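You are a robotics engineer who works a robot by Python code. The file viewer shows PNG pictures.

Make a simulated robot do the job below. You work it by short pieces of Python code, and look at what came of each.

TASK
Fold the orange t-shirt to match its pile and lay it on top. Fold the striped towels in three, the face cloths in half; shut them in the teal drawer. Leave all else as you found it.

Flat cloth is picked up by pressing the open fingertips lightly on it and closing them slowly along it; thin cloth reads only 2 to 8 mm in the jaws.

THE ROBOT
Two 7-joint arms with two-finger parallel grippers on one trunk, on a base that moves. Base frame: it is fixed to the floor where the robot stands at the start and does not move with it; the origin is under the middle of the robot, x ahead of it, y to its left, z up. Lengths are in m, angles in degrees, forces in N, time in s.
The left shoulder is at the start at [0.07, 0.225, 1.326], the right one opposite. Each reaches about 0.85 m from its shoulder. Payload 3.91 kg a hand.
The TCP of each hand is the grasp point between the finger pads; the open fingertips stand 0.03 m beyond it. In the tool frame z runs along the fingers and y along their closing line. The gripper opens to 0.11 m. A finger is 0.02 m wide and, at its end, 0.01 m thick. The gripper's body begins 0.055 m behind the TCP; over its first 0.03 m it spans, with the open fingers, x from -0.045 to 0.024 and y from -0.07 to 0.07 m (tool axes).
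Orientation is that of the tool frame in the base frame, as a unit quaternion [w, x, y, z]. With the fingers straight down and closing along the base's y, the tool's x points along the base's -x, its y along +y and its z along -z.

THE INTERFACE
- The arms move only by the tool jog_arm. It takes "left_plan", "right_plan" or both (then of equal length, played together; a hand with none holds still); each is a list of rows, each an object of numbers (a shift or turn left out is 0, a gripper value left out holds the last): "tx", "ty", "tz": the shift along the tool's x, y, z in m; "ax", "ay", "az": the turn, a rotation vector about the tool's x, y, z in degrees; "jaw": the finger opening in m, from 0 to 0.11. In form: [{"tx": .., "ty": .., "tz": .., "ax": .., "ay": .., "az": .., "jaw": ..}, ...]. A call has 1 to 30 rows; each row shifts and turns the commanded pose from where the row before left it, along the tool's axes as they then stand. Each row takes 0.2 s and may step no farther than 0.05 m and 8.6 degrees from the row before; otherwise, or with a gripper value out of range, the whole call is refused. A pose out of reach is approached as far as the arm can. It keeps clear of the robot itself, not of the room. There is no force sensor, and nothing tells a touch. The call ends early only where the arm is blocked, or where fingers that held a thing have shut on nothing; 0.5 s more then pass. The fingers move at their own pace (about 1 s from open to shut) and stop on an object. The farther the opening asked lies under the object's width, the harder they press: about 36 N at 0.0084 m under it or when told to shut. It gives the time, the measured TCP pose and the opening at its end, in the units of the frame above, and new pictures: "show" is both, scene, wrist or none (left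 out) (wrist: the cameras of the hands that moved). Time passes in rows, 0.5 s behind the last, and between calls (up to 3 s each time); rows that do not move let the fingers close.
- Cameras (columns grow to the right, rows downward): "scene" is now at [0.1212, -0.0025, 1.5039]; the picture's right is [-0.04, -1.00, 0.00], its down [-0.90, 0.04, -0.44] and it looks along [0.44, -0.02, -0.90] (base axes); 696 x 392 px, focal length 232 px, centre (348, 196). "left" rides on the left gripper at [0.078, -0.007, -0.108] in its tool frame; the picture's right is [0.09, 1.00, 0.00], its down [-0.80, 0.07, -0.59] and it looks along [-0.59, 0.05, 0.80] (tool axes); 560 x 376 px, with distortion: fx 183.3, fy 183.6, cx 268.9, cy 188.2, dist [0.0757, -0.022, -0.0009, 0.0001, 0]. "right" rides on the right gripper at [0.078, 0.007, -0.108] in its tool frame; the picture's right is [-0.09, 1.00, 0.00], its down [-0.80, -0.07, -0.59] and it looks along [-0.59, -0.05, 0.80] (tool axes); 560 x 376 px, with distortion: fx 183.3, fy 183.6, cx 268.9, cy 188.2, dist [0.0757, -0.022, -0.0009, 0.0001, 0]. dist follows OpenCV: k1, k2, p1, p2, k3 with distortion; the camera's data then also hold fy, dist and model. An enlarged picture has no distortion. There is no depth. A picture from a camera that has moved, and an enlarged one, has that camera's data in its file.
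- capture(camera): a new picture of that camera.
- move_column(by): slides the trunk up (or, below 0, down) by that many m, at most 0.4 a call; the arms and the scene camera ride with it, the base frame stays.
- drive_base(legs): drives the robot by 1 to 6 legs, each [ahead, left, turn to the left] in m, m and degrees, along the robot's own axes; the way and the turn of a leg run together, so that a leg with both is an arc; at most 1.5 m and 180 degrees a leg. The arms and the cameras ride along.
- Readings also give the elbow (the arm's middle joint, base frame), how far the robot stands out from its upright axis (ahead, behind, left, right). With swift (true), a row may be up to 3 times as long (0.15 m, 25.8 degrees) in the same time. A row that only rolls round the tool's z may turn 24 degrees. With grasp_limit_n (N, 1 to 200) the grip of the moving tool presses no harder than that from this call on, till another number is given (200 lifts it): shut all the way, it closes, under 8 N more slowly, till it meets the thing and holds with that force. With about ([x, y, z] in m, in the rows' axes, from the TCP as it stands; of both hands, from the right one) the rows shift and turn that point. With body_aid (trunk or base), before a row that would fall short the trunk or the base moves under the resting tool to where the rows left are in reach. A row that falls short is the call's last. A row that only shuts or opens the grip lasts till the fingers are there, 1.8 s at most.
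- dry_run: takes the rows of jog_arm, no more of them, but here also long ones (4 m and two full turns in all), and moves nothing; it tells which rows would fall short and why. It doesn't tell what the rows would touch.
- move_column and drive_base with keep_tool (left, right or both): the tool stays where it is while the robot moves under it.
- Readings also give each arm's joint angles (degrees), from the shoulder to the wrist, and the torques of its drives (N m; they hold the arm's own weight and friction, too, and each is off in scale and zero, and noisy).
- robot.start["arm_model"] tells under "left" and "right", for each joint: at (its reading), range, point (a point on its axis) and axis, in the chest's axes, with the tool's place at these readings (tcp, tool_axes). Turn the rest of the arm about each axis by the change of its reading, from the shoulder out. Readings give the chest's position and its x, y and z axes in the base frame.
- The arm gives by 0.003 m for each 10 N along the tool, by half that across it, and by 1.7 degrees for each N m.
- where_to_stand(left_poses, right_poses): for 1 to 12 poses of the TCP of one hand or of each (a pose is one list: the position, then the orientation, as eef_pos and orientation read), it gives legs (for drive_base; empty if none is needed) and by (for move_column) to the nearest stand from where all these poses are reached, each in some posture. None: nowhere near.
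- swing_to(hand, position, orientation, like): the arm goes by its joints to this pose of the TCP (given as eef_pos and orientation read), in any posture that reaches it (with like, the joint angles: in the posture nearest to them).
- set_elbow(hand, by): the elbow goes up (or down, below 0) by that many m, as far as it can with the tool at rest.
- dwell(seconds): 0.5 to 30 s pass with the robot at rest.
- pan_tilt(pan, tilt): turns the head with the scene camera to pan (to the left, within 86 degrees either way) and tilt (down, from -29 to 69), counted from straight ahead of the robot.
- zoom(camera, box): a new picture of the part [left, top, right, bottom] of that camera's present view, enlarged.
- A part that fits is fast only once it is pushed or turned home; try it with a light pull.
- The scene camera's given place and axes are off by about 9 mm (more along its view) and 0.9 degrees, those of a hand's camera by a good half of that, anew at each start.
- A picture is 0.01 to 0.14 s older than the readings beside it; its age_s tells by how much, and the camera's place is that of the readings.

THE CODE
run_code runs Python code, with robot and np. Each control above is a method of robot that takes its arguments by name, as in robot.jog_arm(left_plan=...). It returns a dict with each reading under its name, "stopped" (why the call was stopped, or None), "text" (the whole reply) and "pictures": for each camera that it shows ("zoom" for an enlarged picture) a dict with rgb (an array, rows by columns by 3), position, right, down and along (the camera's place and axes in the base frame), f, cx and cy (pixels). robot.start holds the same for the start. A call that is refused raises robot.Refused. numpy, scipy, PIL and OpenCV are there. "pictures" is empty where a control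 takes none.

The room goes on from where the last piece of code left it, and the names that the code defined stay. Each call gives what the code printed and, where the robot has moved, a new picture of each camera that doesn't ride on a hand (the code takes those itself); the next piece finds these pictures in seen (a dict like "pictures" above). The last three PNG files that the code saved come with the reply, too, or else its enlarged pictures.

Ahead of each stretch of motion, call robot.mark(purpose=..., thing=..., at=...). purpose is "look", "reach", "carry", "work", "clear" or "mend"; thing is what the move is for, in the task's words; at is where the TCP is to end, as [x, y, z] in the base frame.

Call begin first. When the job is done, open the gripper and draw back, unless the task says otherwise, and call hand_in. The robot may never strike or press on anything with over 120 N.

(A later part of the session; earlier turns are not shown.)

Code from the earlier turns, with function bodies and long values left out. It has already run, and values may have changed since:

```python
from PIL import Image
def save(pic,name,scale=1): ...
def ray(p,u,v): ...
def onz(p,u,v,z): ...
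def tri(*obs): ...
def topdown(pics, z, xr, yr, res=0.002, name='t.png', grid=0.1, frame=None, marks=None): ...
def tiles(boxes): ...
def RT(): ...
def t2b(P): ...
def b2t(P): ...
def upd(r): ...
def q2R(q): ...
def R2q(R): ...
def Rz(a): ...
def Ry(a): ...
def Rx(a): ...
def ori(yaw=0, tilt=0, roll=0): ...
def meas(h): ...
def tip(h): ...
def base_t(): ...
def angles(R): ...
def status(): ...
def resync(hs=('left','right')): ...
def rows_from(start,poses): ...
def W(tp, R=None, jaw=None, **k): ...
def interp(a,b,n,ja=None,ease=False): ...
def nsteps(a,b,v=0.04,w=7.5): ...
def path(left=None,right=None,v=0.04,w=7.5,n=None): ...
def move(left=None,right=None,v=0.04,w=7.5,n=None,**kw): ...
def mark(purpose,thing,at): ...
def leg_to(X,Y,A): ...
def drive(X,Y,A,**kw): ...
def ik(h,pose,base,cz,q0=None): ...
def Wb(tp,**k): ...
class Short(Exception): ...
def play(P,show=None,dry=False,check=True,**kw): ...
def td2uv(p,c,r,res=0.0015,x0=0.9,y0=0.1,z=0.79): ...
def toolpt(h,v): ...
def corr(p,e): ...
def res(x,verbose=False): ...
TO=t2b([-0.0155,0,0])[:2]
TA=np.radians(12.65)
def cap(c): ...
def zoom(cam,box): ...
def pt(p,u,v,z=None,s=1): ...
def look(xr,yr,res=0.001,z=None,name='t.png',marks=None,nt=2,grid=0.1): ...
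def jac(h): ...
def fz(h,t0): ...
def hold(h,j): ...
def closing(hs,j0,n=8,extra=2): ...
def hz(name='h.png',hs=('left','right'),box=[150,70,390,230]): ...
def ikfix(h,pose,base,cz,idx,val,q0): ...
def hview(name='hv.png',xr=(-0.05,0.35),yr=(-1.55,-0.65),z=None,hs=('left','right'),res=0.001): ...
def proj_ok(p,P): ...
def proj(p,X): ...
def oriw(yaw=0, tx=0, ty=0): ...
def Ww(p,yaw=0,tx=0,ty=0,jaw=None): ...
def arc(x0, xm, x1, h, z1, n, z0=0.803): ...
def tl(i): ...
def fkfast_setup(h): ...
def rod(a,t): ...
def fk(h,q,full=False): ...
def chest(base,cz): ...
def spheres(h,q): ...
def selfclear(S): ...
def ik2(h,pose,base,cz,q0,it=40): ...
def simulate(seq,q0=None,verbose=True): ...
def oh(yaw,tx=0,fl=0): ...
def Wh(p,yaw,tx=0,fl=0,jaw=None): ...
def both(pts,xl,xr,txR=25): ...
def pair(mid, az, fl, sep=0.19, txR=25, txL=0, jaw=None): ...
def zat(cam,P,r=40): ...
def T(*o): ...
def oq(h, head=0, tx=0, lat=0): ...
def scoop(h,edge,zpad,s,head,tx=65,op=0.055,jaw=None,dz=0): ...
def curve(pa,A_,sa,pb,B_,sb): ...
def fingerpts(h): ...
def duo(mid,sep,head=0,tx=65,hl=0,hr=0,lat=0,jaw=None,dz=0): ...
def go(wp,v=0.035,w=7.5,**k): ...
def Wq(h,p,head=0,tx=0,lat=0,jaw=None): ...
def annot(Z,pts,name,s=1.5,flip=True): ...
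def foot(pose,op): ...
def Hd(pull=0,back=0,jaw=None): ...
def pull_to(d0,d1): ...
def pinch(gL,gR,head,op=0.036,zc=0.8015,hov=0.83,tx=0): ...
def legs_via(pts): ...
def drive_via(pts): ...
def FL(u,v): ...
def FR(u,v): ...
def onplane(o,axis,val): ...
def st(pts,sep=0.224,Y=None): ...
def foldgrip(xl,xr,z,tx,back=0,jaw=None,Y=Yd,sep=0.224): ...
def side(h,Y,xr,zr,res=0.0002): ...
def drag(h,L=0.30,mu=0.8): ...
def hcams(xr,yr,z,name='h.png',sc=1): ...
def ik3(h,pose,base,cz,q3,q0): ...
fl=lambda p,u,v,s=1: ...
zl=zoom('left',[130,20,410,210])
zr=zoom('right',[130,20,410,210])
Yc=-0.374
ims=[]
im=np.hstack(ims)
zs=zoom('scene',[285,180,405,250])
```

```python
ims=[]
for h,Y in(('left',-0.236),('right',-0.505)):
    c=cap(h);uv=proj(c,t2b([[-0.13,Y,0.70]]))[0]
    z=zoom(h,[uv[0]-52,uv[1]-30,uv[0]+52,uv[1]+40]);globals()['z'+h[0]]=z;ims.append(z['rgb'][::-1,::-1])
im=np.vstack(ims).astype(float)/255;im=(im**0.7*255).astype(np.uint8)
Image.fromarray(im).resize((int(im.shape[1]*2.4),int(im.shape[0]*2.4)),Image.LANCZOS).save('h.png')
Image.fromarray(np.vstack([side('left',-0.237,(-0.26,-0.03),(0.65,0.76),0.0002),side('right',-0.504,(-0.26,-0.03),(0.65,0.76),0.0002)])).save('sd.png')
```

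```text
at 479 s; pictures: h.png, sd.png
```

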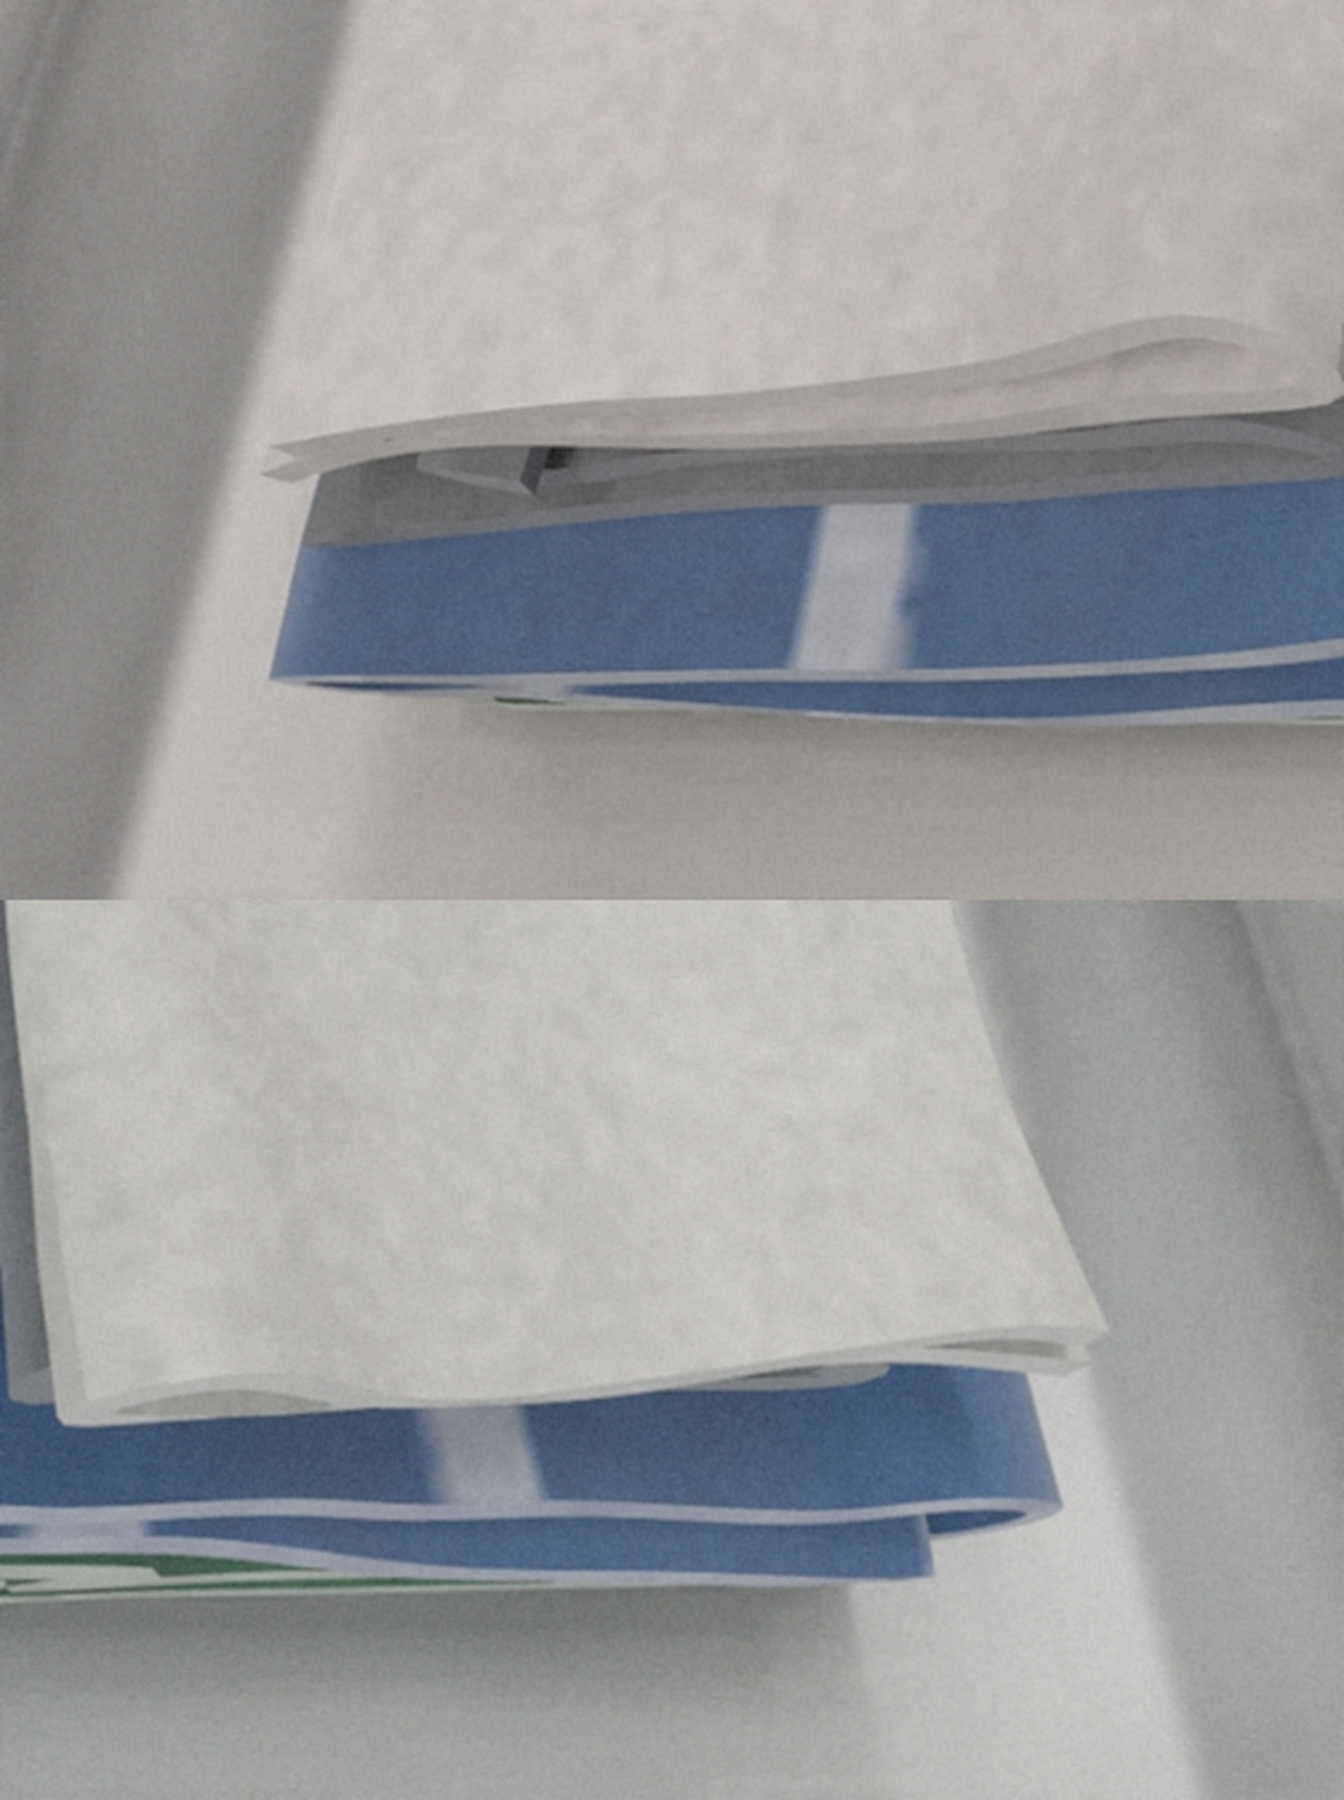

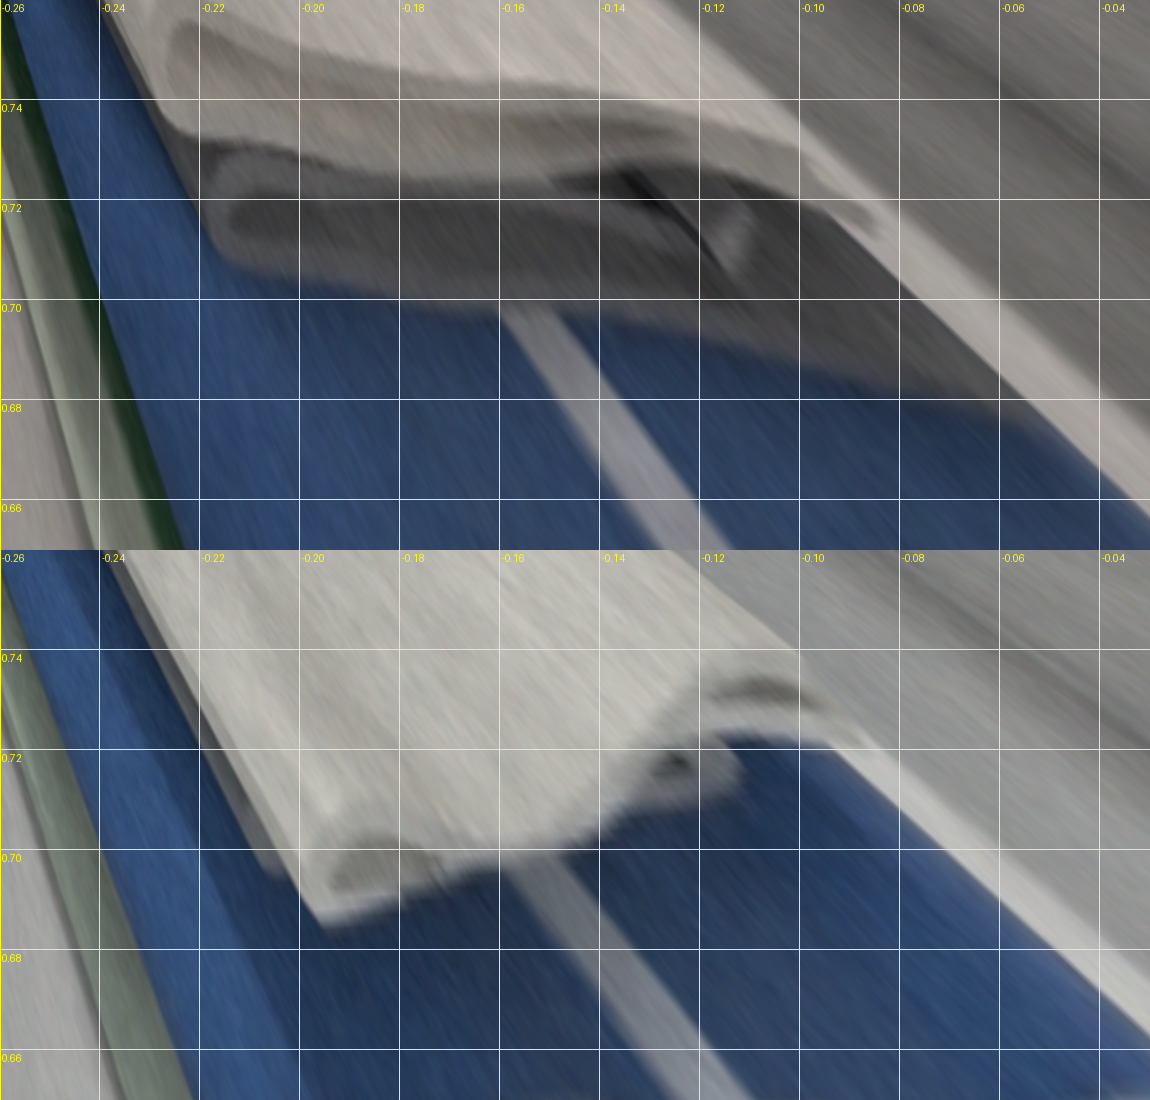

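```python
A={}
ims=[]
for h,Y in(('left',-0.262),('right',-0.48)):
    c=cap(h);uv=proj(c,t2b([[-0.205,Y,0.72]]))[0]
    z=zoom(h,[uv[0]-66,uv[1]-44,uv[0]+66,uv[1]+44]);A[h]=z;ims.append(z['rgb'][::-1,::-1])
im=np.hstack(ims).astype(float)/255;im=(im**0.75*255).astype(np.uint8)
Image.fromarray(im).resize((int(im.shape[1]*1.3),int(im.shape[0]*1.3)),Image.LANCZOS).save('h.png')
zs=zoom('scene',[310,210,385,252]);A['s']=zs;Image.fromarray(zs['rgb']).resize((zs['rgb'].shape[1]*2,zs['rgb'].shape[0]*2),Image.LANCZOS).save('z.png')
for h in('left','right','s'): print(h,b2t(np.array(A[h]['position'])))
```

```text
left [-0.3156 -0.1923  0.9278]
right [-0.3218 -0.553   0.9285]
s [-0.5274 -0.3776  1.4411]
at 479 s; pictures: h.png, z.png
```

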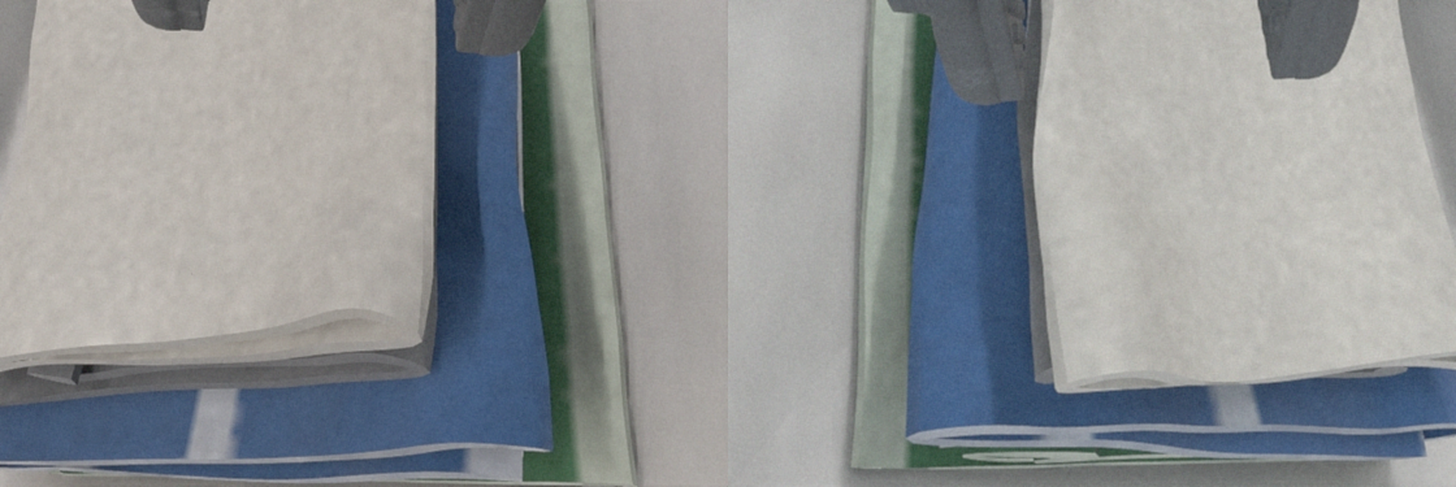

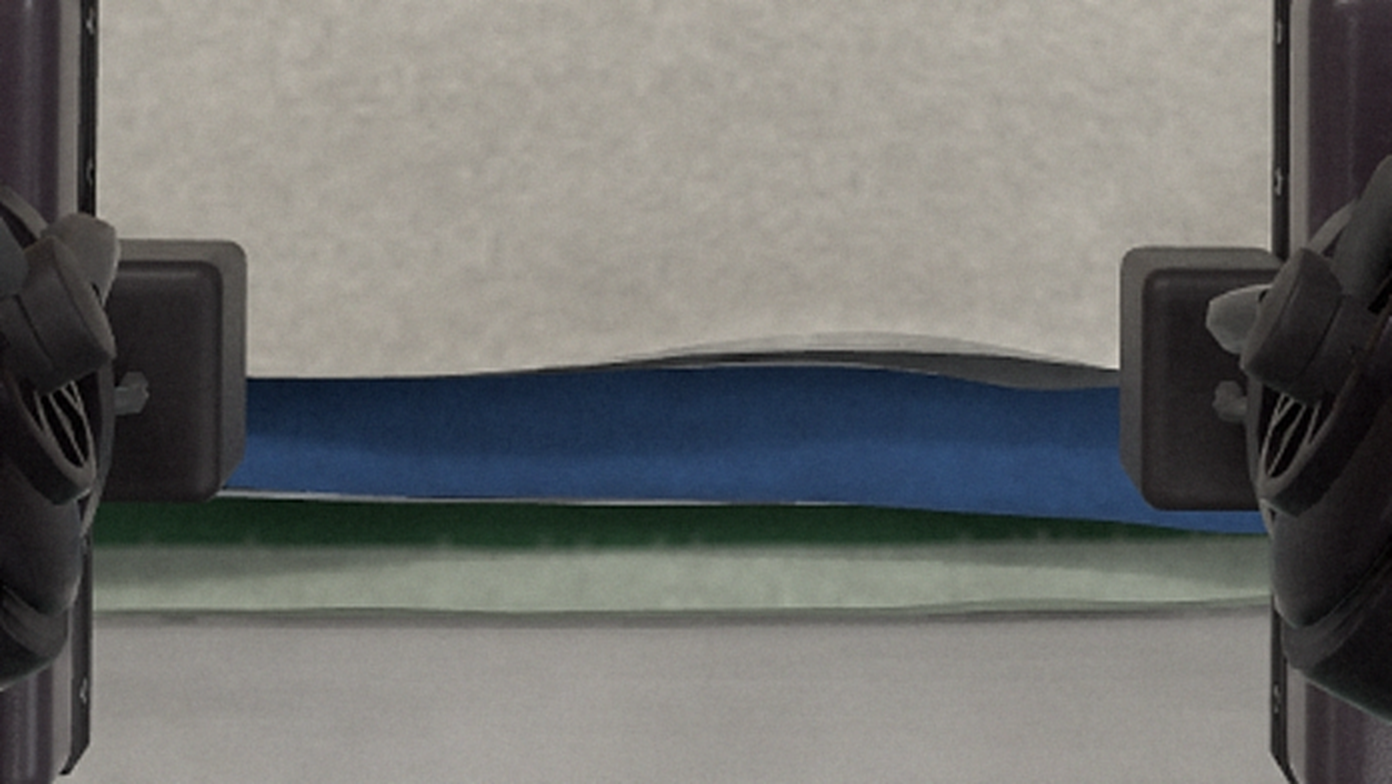

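```python
mark('mend','white face cloth',[-0.2,Yc,0.728])
go([foldgrip(-0.232,-0.232,0.742,44,jaw=0.028,Y=Yc,sep=0.206)],v=0.02)
status()
B={};ims=[]
for h,Y in(('left',-0.255),('right',-0.49)):
    c=cap(h);uv=proj(c,t2b([[-0.205,Y,0.722]]))[0]
    z=zoom(h,[uv[0]-90,uv[1]-55,uv[0]+90,uv[1]+65]);B[h]=z;ims.append(z['rgb'][::-1,::-1])
im=np.hstack(ims).astype(float)/255;im=(im**0.75*255).astype(np.uint8)
Image.fromarray(im).resize((int(im.shape[1]*1.3),int(im.shape[0]*1.3)),Image.LANCZOS).save('h.png')
```

```text
l tip [-0.231  -0.2709  0.7423] ypr [-89.9  -0.3  44.3] jaw 0.0281 q [72.5, 26.0, -138.6, 107.3, -4.1, -70.1, 46.2] tau [11.58, 0.72, 5.05, 3.85, 0.54, -0.38, 0.11]
r tip [-0.2322 -0.4771  0.742 ] ypr [ 90.1   0.  -44. ] jaw 0.0281 q [73.2, 25.6, -139.4, 107.5, -4.2, -69.5, 47.0] tau [12.43, 0.57, 5.65, 3.22, 0.59, -0.57, -0.05]
base [-0.657 -0.371 -0.15 ] chest z 1.2575 t 480.1
at 480 s; pictures: scene, h.png
```

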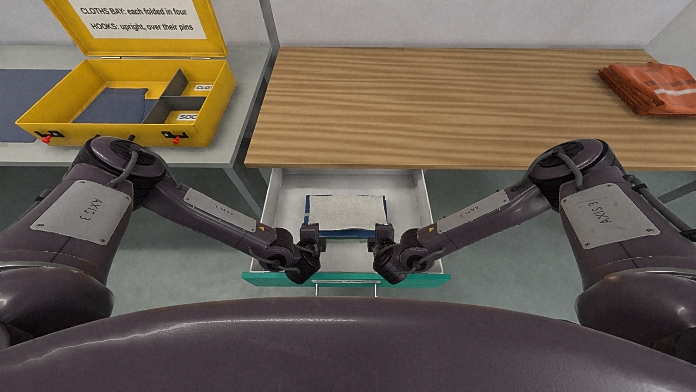

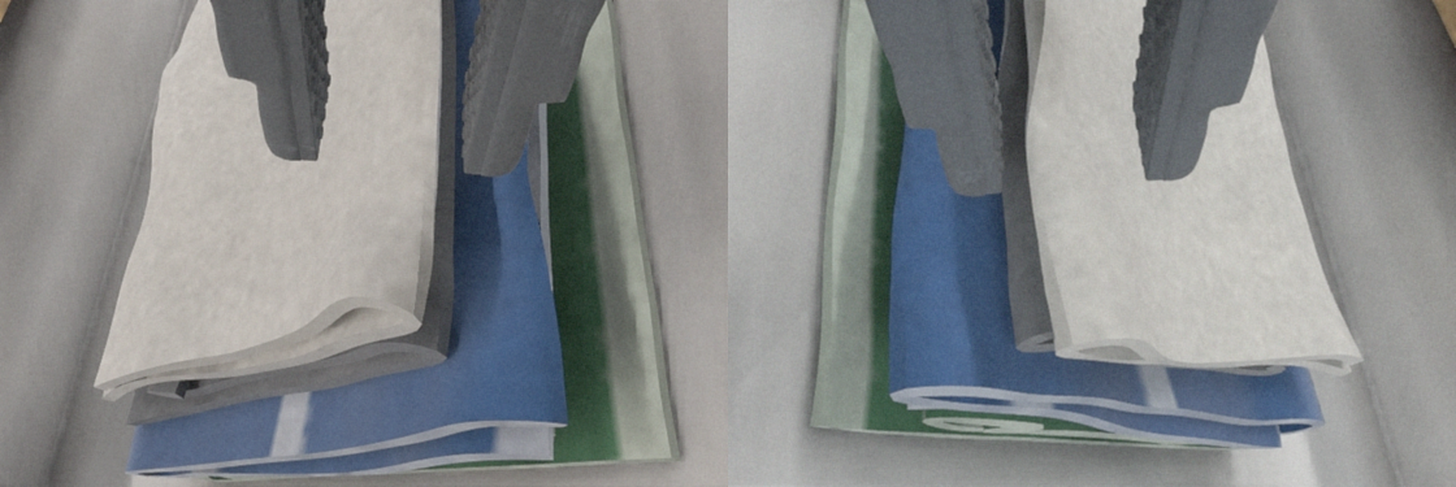

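```python
fl=lambda p,u,v,s=1.3:(p,559-u/s,374-v/s,1)
for n,h,a,b in[('w nose','left',(421,343),(420,326)),('g nose','left',(431,370),(446,357)),('w top','left',(352,309),(357,296)),('curl tip','left',(80,385),(186,397)),('blue nose','left',(552,448),(567,421)),('green hem','left',(636,484),(680,457)),
               ('w nose','right',(328,389),(329,356)),('g nose','right',(308,380),(288,348)),('w top','right',(392,371),(397,338)),('blue nose','right',(180,438),(162,396)),('green hem','right',(124,467),(84,427))]:
    print(h,n,T(fl(A[h],*a),fl(B[h],*b)))
print(onplane(fl(B['left'],127,422),2,0.69),onplane(fl(B['left'],95,385),2,0.705))
```

```text
left w nose (array([-0.217 , -0.242 ,  0.7145]), [0.0002, 0.0002])
left g nose (array([-0.2132, -0.2393,  0.7011]), [0.0004, 0.0004])
left w top (array([-0.2041, -0.248 ,  0.7218]), [0.0003, 0.0003])
left curl tip (array([-0.116 , -0.2371,  0.7049]), [0.0001, 0.0001])
left blue nose (array([-0.2359, -0.2266,  0.6891]), [0.0, 0.0])
left green hem (array([-0.2447, -0.2242,  0.6581]), [0.0001, 0.0001])
right w nose (array([-0.2125, -0.5096,  0.7164]), [0.0002, 0.0002])
right g nose (array([-0.2088, -0.5039,  0.6993]), [0.0001, 0.0001])
right w top (array([-0.2041, -0.5083,  0.729 ]), [0.0001, 0.0001])
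right blue nose (array([-0.2332, -0.5131,  0.6842]), [0.0001, 0.0001])
right green hem (array([-0.2373, -0.515 ,  0.6583]), [0.0001, 0.0001])
[-0.0579 -0.2362  0.69  ] [-0.0564 -0.2456  0.705 ]
at 480 s; pictures: none, as the robot has not moved
```

```python
rows=[]
for h,yr in(('left',(-0.31,-0.22)),('right',(-0.53,-0.44))):
    ims=[]
    for p in(A[h],B[h]):
        topdown([p],0.716,(-0.25,-0.17),yr,res=0.0002,frame=(TO,TA),name='_.png',grid=0.01);ims.append(np.array(Image.open('_.png')))
    rows.append(np.hstack(ims))
import os;os.remove('_.png')
Image.fromarray(np.vstack(rows)).save('t.png')
for h in('left','right'): print(b2t(np.array(A[h]['position'])),b2t(np.array(B[h]['position'])))
```

```text
Traceback (most recent call last):
  File "code147", line 8, in <module>
    Image.fromarray(np.vstack(rows)).save('t.png')
                    ~~~~~~~~~^^^^^^
ValueError: all the input array dimensions except for the concatenation axis must match exactly, but along dimension 1, the array at index 0 has size 900 and the array at index 1 has size 902
at 480 s; pictures: none, as the robot has not moved
```

```python
Image.fromarray(np.vstack([r[:,:900] for r in rows])).save('t.png')
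for h in('left','right'): print(b2t(np.array(A[h]['position'])),b2t(np.array(B[h]['position'])))
```

```text
[-0.3156 -0.1923  0.9278] [-0.3285 -0.1951  0.8397]
[-0.3218 -0.553   0.9285] [-0.3349 -0.5505  0.839 ]
at 480 s; pictures: t.png
```

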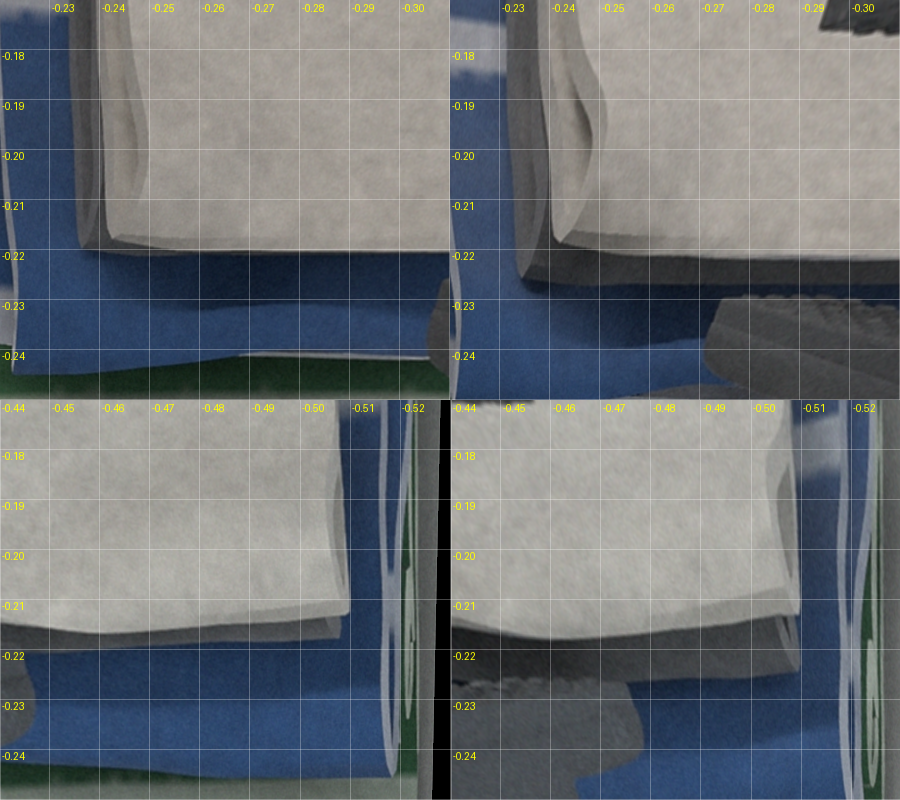

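```python
go([foldgrip(-0.222,-0.218,0.7205,42,jaw=0.032,Y=Yc,sep=0.204),foldgrip(-0.2035,-0.1995,0.7195,42,Y=Yc,sep=0.204)],v=[0.012,0.007])
status()
def near(name='h.png'):
    im=np.hstack([zoom(h,[190,80,370,200])['rgb'][::-1,::-1] for h in('left','right')]).astype(float)/255;im=(im**0.75*255).astype(np.uint8)
    Image.fromarray(im).resize((int(im.shape[1]*1.3),int(im.shape[0]*1.3)),Image.LANCZOS).save(name)
near()
```

```text
l tip [-0.2034 -0.2722  0.7198] ypr [-89.9  -0.   42.3] jaw 0.032 q [69.9, 25.6, -134.9, 99.8, -7.1, -63.0, 46.1] tau [12.94, 1.01, 4.74, 3.26, 0.82, -0.36, 0.07]
r tip [-0.1998 -0.4766  0.7199] ypr [ 90.1  -0.2 -42.2] jaw 0.032 q [70.1, 25.7, -134.7, 99.4, -7.6, -62.2, 45.9] tau [13.82, -0.16, 5.63, 2.65, 0.78, -0.54, -0.06]
base [-0.657 -0.371 -0.15 ] chest z 1.2591 t 481.8
at 482 s; pictures: scene, h.png
```

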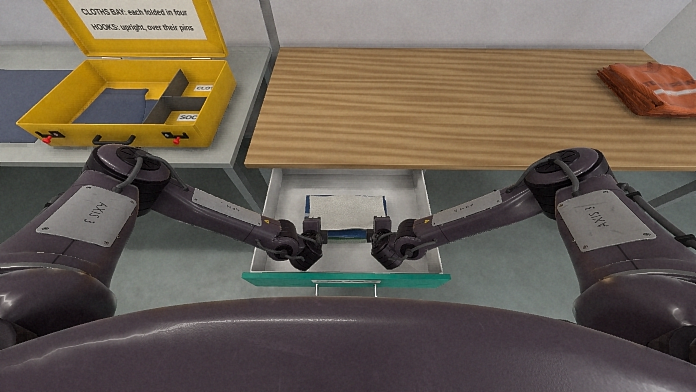

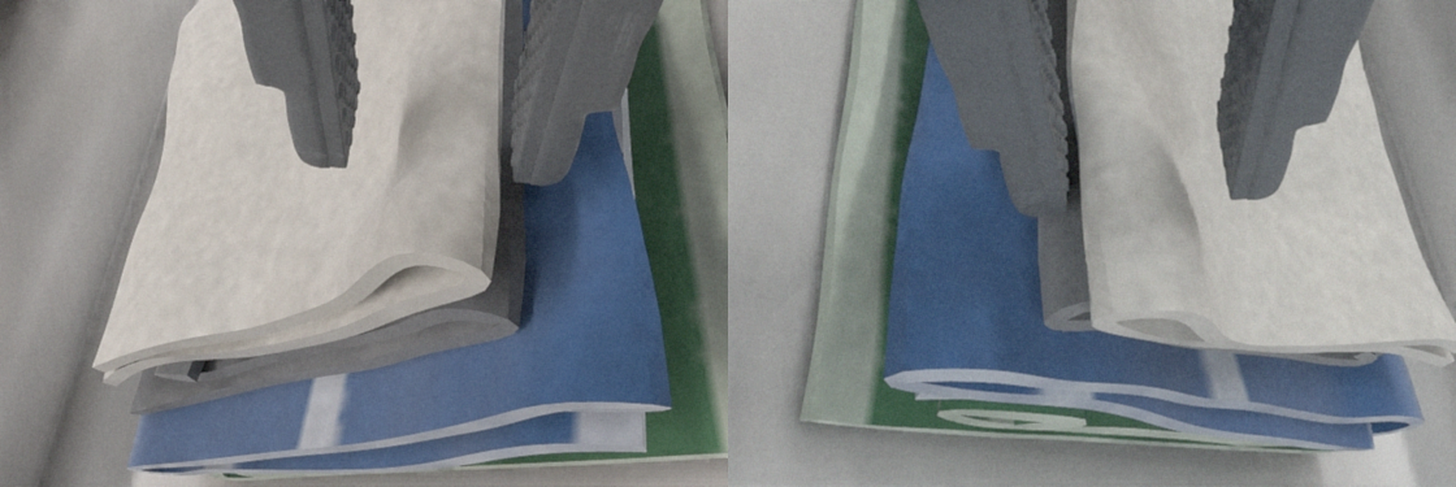

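```python
P={'left':[],'right':[]}
for j in[0.026,0.019,0.012,0.0]:
    f=(0.032-j)/0.032
    L,R_=foldgrip(-0.2035-0.004*f,-0.1995-0.004*f,0.7195-0.0045*f,42-6*f,jaw=j,Y=Yc,sep=0.204)
    P['left'].append(L);P['right'].append(R_)
for h in P: P[h]+= [P[h][-1]]*2
play(P,check=False,grasp_limit_n=200)
status();near()
```

```text
l tip [-0.2066 -0.272   0.7157] ypr [-90.    0.1  36. ] jaw 0.0056 q [67.2, 29.5, -126.3, 99.7, -17.7, -57.7, 46.7] tau [12.17, 0.5, 5.21, 3.41, 0.61, -0.43, 0.12]
r tip [-0.2032 -0.4761  0.7154] ypr [ 90.1  -0.1 -36. ] jaw 0.0046 q [67.5, 29.3, -126.2, 99.1, -18.3, -56.9, 46.8] tau [13.82, 0.98, 5.82, 2.61, 0.6, -0.4, -0.1]
base [-0.657 -0.371 -0.15 ] chest z 1.2591 t 483.1
at 483 s; pictures: scene, h.png
```

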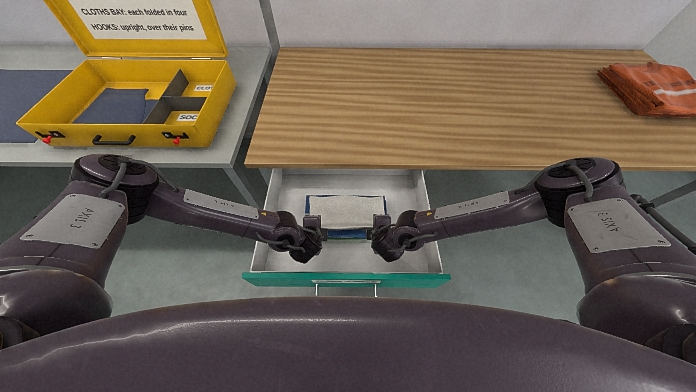

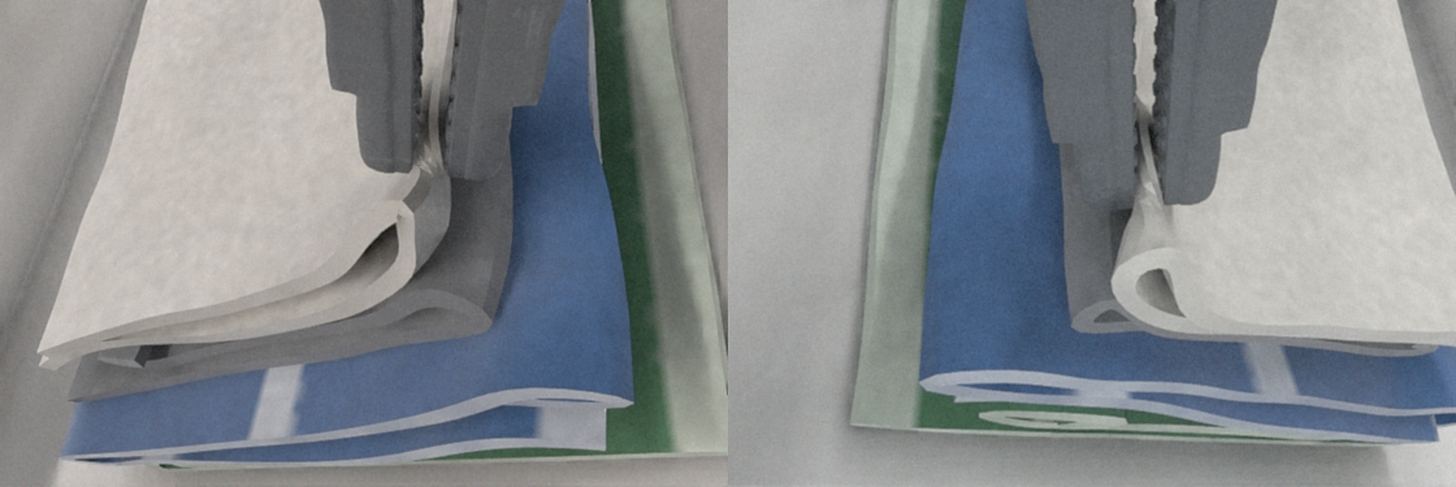

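```python
mark('mend','white face cloth',[-0.055,Yc,0.85])
go([foldgrip(-0.187,-0.184,0.742,38,Y=Yc,sep=0.204),foldgrip(-0.15,-0.148,0.772,38,Y=Yc,sep=0.204),foldgrip(-0.10,-0.10,0.798,36,Y=Yc,sep=0.204),foldgrip(-0.06,-0.06,0.815,33,Y=Yc,sep=0.204),foldgrip(-0.055,-0.055,0.85,30,Y=Yc,sep=0.204)],v=[0.012,0.016,0.018,0.018,0.018])
status()
hcams((-0.22,-0.03),(-0.22,-0.52),(0.69,0.72),sc=1.3)
zs=zoom('scene',[285,170,405,240]);Image.fromarray(zs['rgb']).resize((zs['rgb'].shape[1]*2,zs['rgb'].shape[0]*2),Image.LANCZOS).save('z.png')
```

```text
l tip [-0.0547 -0.2717  0.8506] ypr [-90.1   0.   30.3] jaw 0.0056 q [78.8, 29.8, -101.9, 88.5, -53.3, -34.4, 50.9] tau [17.18, 0.39, 8.22, 0.61, 0.36, -0.48, 0.18]
r tip [-0.0547 -0.4764  0.8503] ypr [ 90.    0.1 -29.9] jaw 0.0043 q [80.2, 29.3, -103.6, 88.2, -52.9, -33.0, 52.0] tau [17.92, 0.64, 8.41, 0.4, 0.44, -0.51, -0.07]
base [-0.657 -0.371 -0.15 ] chest z 1.2583 t 487.1
at 488 s; pictures: scene, h.png, z.png
```

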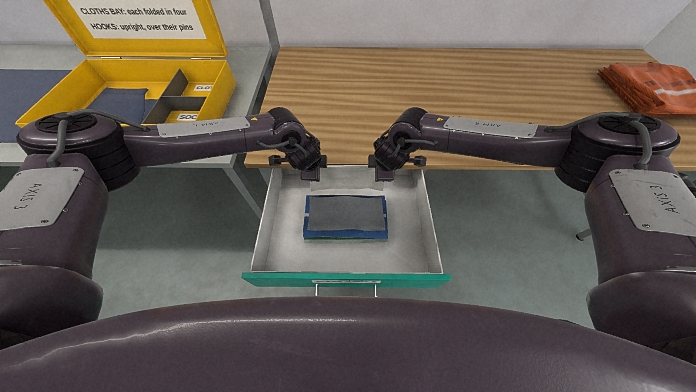

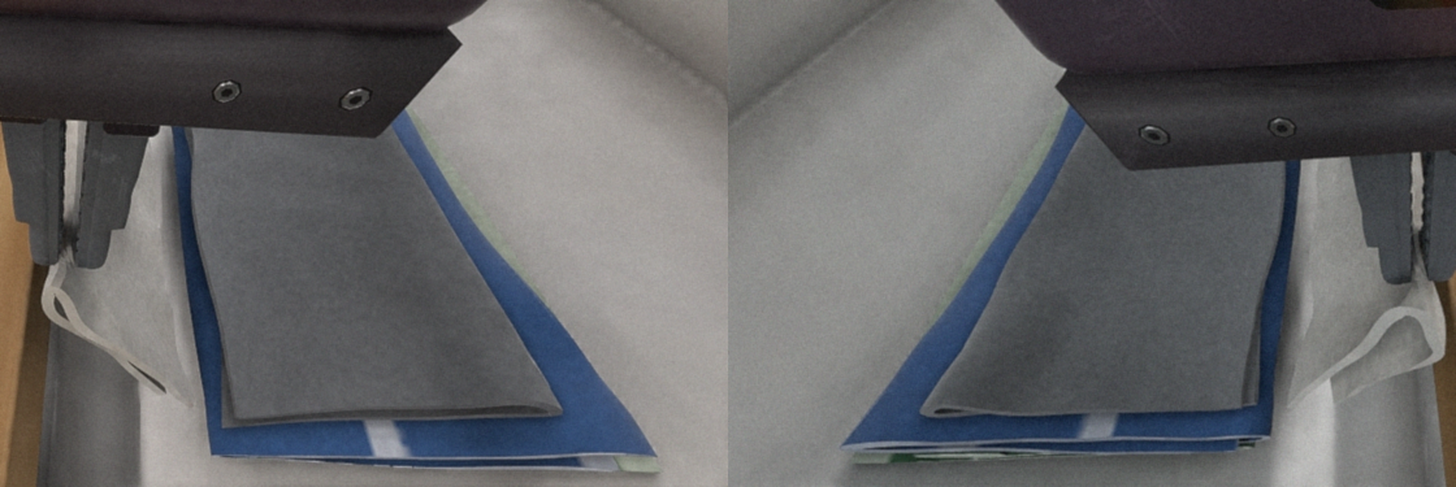

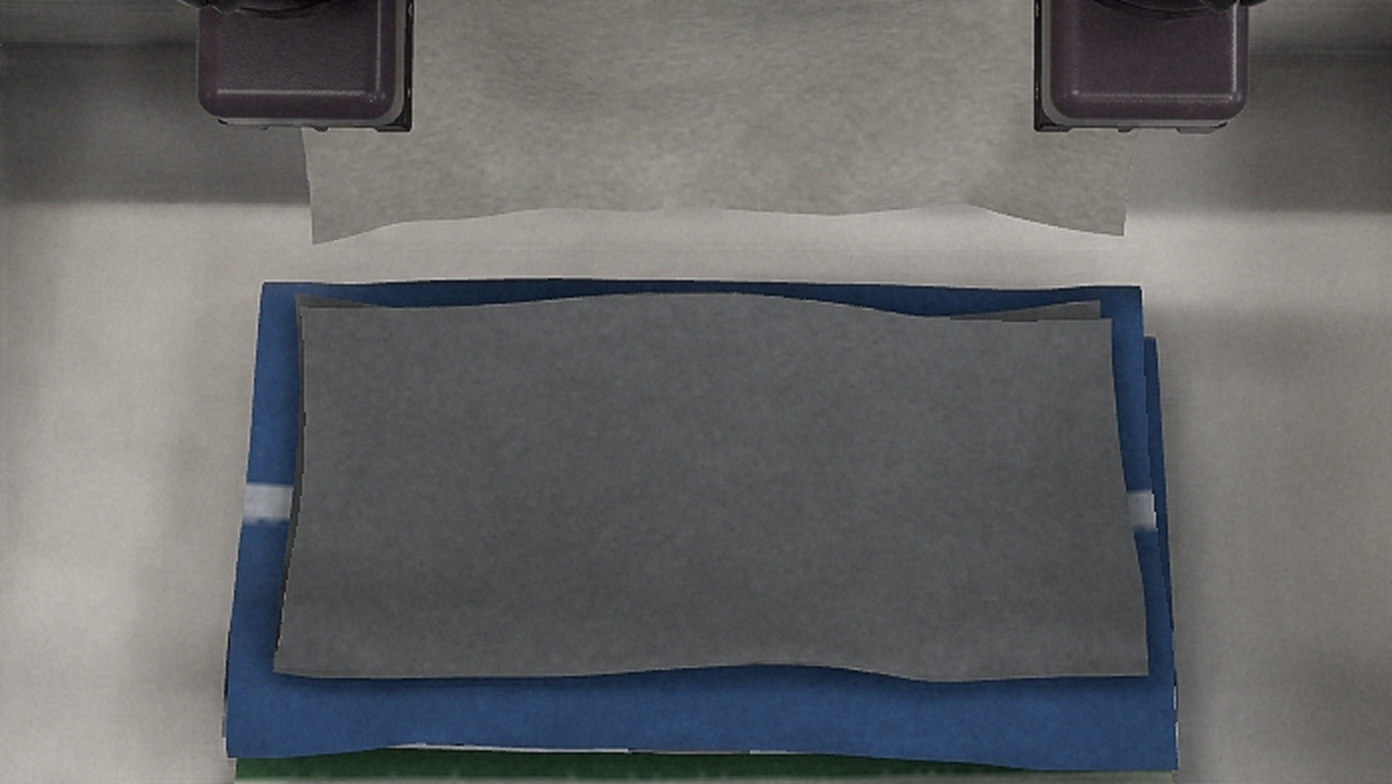

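```python
print('near L',T(fl(zl,191,406),(zs,314,243,2)))
print('near R',T(fl(zr,560,405),(zs,1123,236,2)))
print('gray top L',T(fl(zl,236,416),(zs,301,308,2)),'R',T(fl(zr,1241-728,407),(zs,1111,318,2)))
print('gray nose L',T(fl(zl,562,412),(zs,274,670,2)),'R',T(fl(zr,921-728,412),(zs,1147,675,2)))
print([onplane((zs,u,v,2),2,0.698).round(3) for u,v in((440,308),(690,293),(940,318))])
print([onplane((zs,u,v,2),2,0.73).round(3) for u,v in((440,220),(570,208),(830,214),(965,205))])
ims=[]
for h in('left','right'):
    ims.append(zoom(h,[210,50,350,150])['rgb'][::-1,::-1])
im=np.hstack(ims);Image.fromarray(im).resize((int(im.shape[1]*1.3),int(im.shape[0]*1.3)),Image.LANCZOS).save('h.png')
```

```text
near L (array([-0.0642, -0.2392,  0.7184]), [0.0017, 0.0017])
near R (array([-0.0644, -0.5034,  0.7272]), [0.0013, 0.0013])
gray top L (array([-0.0852, -0.2357,  0.7108]), [0.0013, 0.0013]) R (array([-0.0844, -0.5007,  0.7077]), [0.0011, 0.0011])
gray nose L (array([-0.2107, -0.2383,  0.7035]), [0.0009, 0.0009]) R (array([-0.2099, -0.5033,  0.7045]), [0.0012, 0.0012])
[array([-0.078, -0.279,  0.698]), array([-0.071, -0.362,  0.698]), array([-0.08 , -0.446,  0.698])]
[array([-0.064, -0.281,  0.73 ]), array([-0.058, -0.323,  0.73 ]), array([-0.06 , -0.408,  0.73 ]), array([-0.056, -0.453,  0.73 ])]
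at 488 s; pictures: h.png
```

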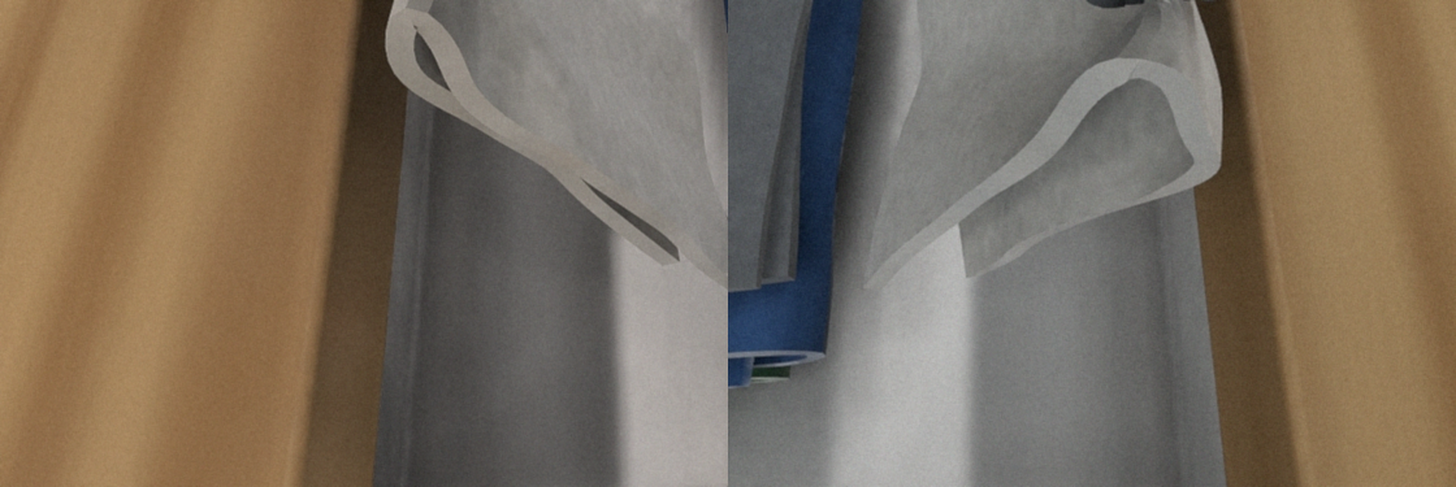

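```python
mark('mend','white face cloth',[-0.204,Yc,0.728])
go(st([(-0.079,0.84,32),(-0.085,0.825,33),(-0.115,0.818,36),(-0.149,0.80,39),(-0.178,0.771,41)],sep=0.204,Y=Yc),v=[.015,.008,.012,.014,.014])
status()
hz('h.png',box=[130,20,410,210])
ims=[]
for h,Y in(('left',-0.24),('right',-0.503)):
    c=cap(h);uv=proj(c,t2b([[-0.095,Y,0.705]]))[0]
    ims.append(zoom(h,[uv[0]-45,uv[1]-28,uv[0]+45,uv[1]+32])['rgb'][::-1,::-1])
im=np.hstack(ims);Image.fromarray(im).resize((int(im.shape[1]*1.3),int(im.shape[0]*1.3)),Image.LANCZOS).save('h0.png')
zs=zoom('scene',[285,170,405,240]);Image.fromarray(zs['rgb']).resize((zs['rgb'].shape[1]*2,zs['rgb'].shape[0]*2),Image.LANCZOS).save('z.png')
```

```text
l tip [-0.1775 -0.2722  0.7721] ypr [-90.1   0.1  40.8] jaw 0.0056 q [73.2, 32.6, -124.4, 105.9, -21.6, -60.5, 48.1] tau [13.04, 1.1, 6.09, 3.22, 0.49, -0.57, 0.16]
r tip [-0.1781 -0.4765  0.7715] ypr [ 90.2   0.1 -41. ] jaw 0.0046 q [73.3, 32.5, -124.8, 105.9, -21.0, -60.6, 47.5] tau [13.71, 0.35, 7.03, 2.36, 0.56, -0.75, -0.02]
base [-0.657 -0.371 -0.15 ] chest z 1.2584 t 491.6
at 492 s; pictures: scene, h.png, h0.png, z.png
```

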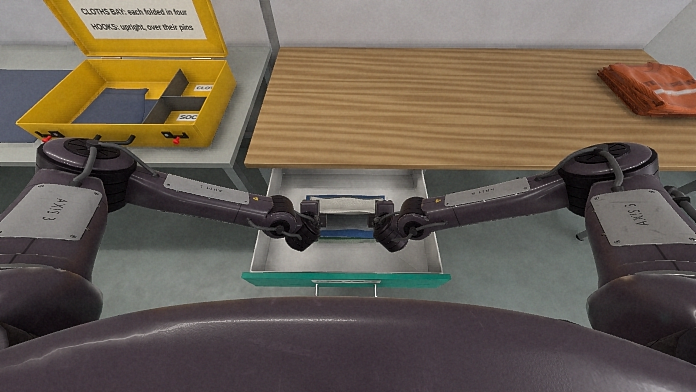

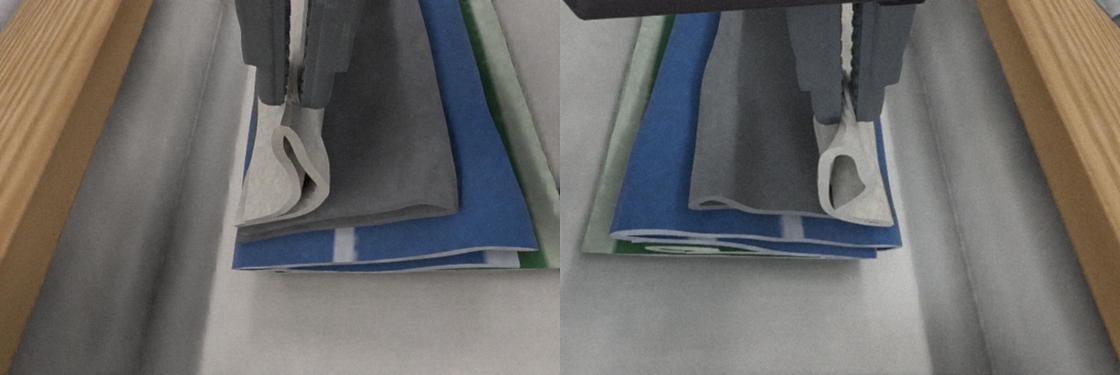

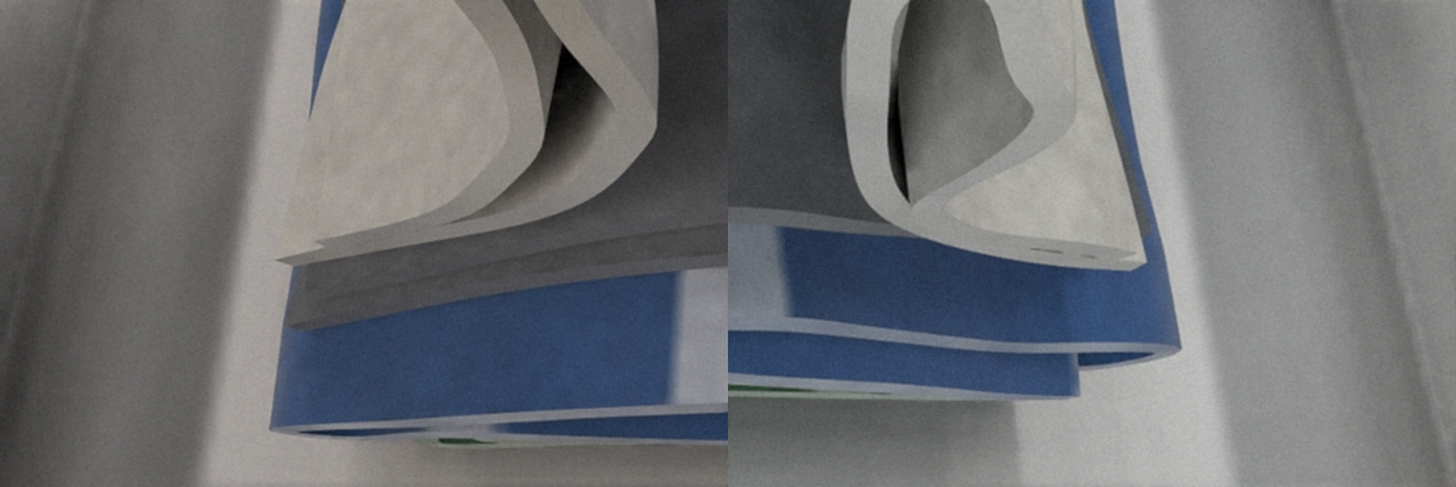

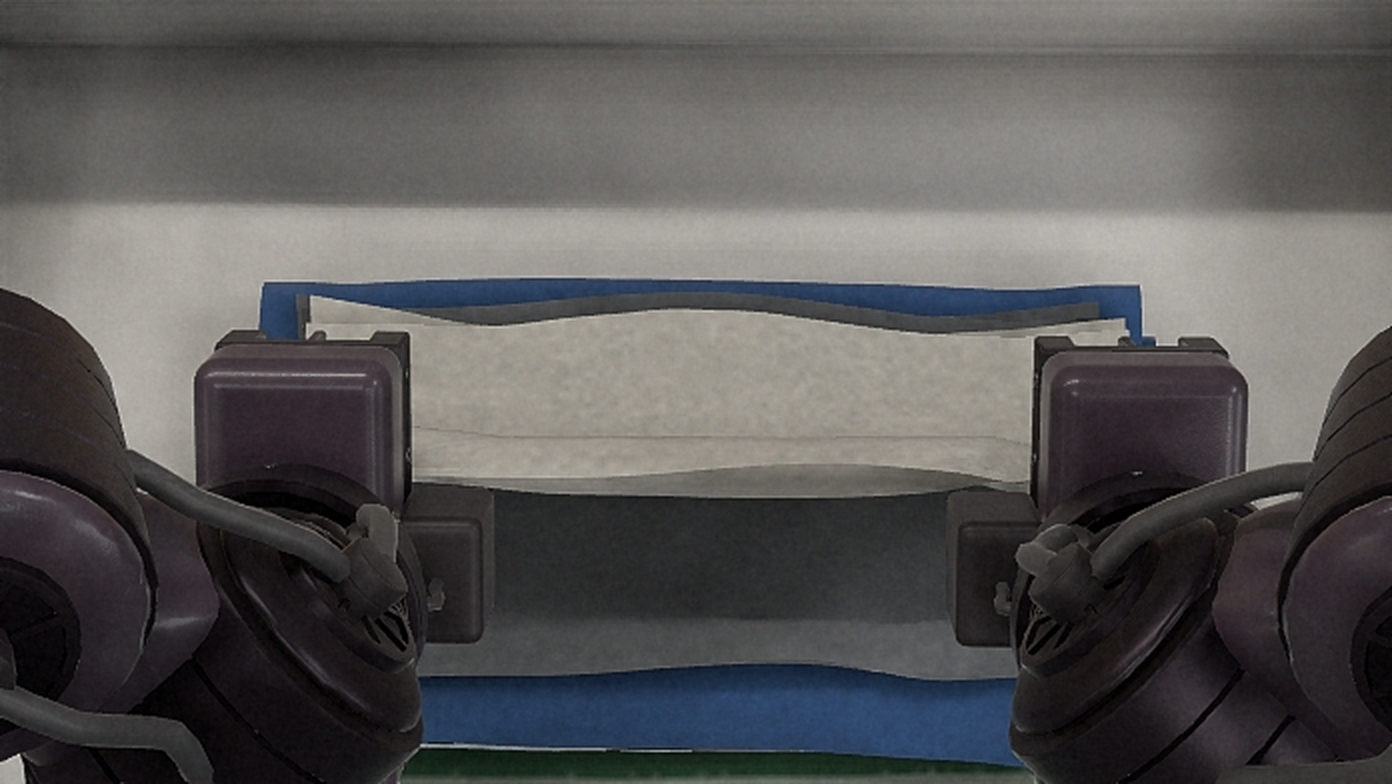

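```python
go(st([(-0.198,0.744,42),(-0.205,0.727,42)],sep=0.204,Y=Yc),v=[.012,.01])
mark('clear','white face cloth',[-0.25,Yc,0.81])
play({h:[hold(h,0.02)]*2 for h in('left','right')},check=False)
go([duo((-0.229,Yc,0.751),0.204,0,38,jaw=0.026),duo((-0.25,Yc,0.81),0.22,0,30,jaw=0.036)],v=[0.014,0.03])
status()
zs=zoom('scene',[285,180,405,250]);Image.fromarray(zs['rgb']).resize((zs['rgb'].shape[1]*2,zs['rgb'].shape[0]*2),Image.LANCZOS).save('z.png')
ims=[]
for h,Y in(('left',-0.236),('right',-0.505)):
    c=cap(h);uv=proj(c,t2b([[-0.15,Y,0.70]]))[0]
    z=zoom(h,[uv[0]-72,uv[1]-36,uv[0]+72,uv[1]+60]);globals()['z'+h[0]]=z;ims.append(z['rgb'][::-1,::-1])
im=np.vstack(ims).astype(float)/255;im=(im**0.7*255).astype(np.uint8)
Image.fromarray(im).resize((int(im.shape[1]*2.2),int(im.shape[0]*2.2)),Image.LANCZOS).save('h.png')
```

```text
l tip [-0.2493 -0.264   0.8114] ypr [-90.3   0.2  30.1] jaw 0.0356 q [61.7, 42.3, -100.7, 119.3, -55.9, -60.8, 61.0] tau [11.01, 0.94, 5.89, 4.26, 0.28, -0.5, 0.15]
r tip [-0.2498 -0.4846  0.8097] ypr [ 90.   -0.1 -30.1] jaw 0.0363 q [62.3, 42.0, -101.7, 119.0, -55.9, -60.8, 61.5] tau [11.6, 0.68, 6.93, 3.36, 0.27, -0.57, -0.03]
base [-0.657 -0.371 -0.15 ] chest z 1.2585 t 495.8
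at 496 s; pictures: scene, z.png, h.png
```

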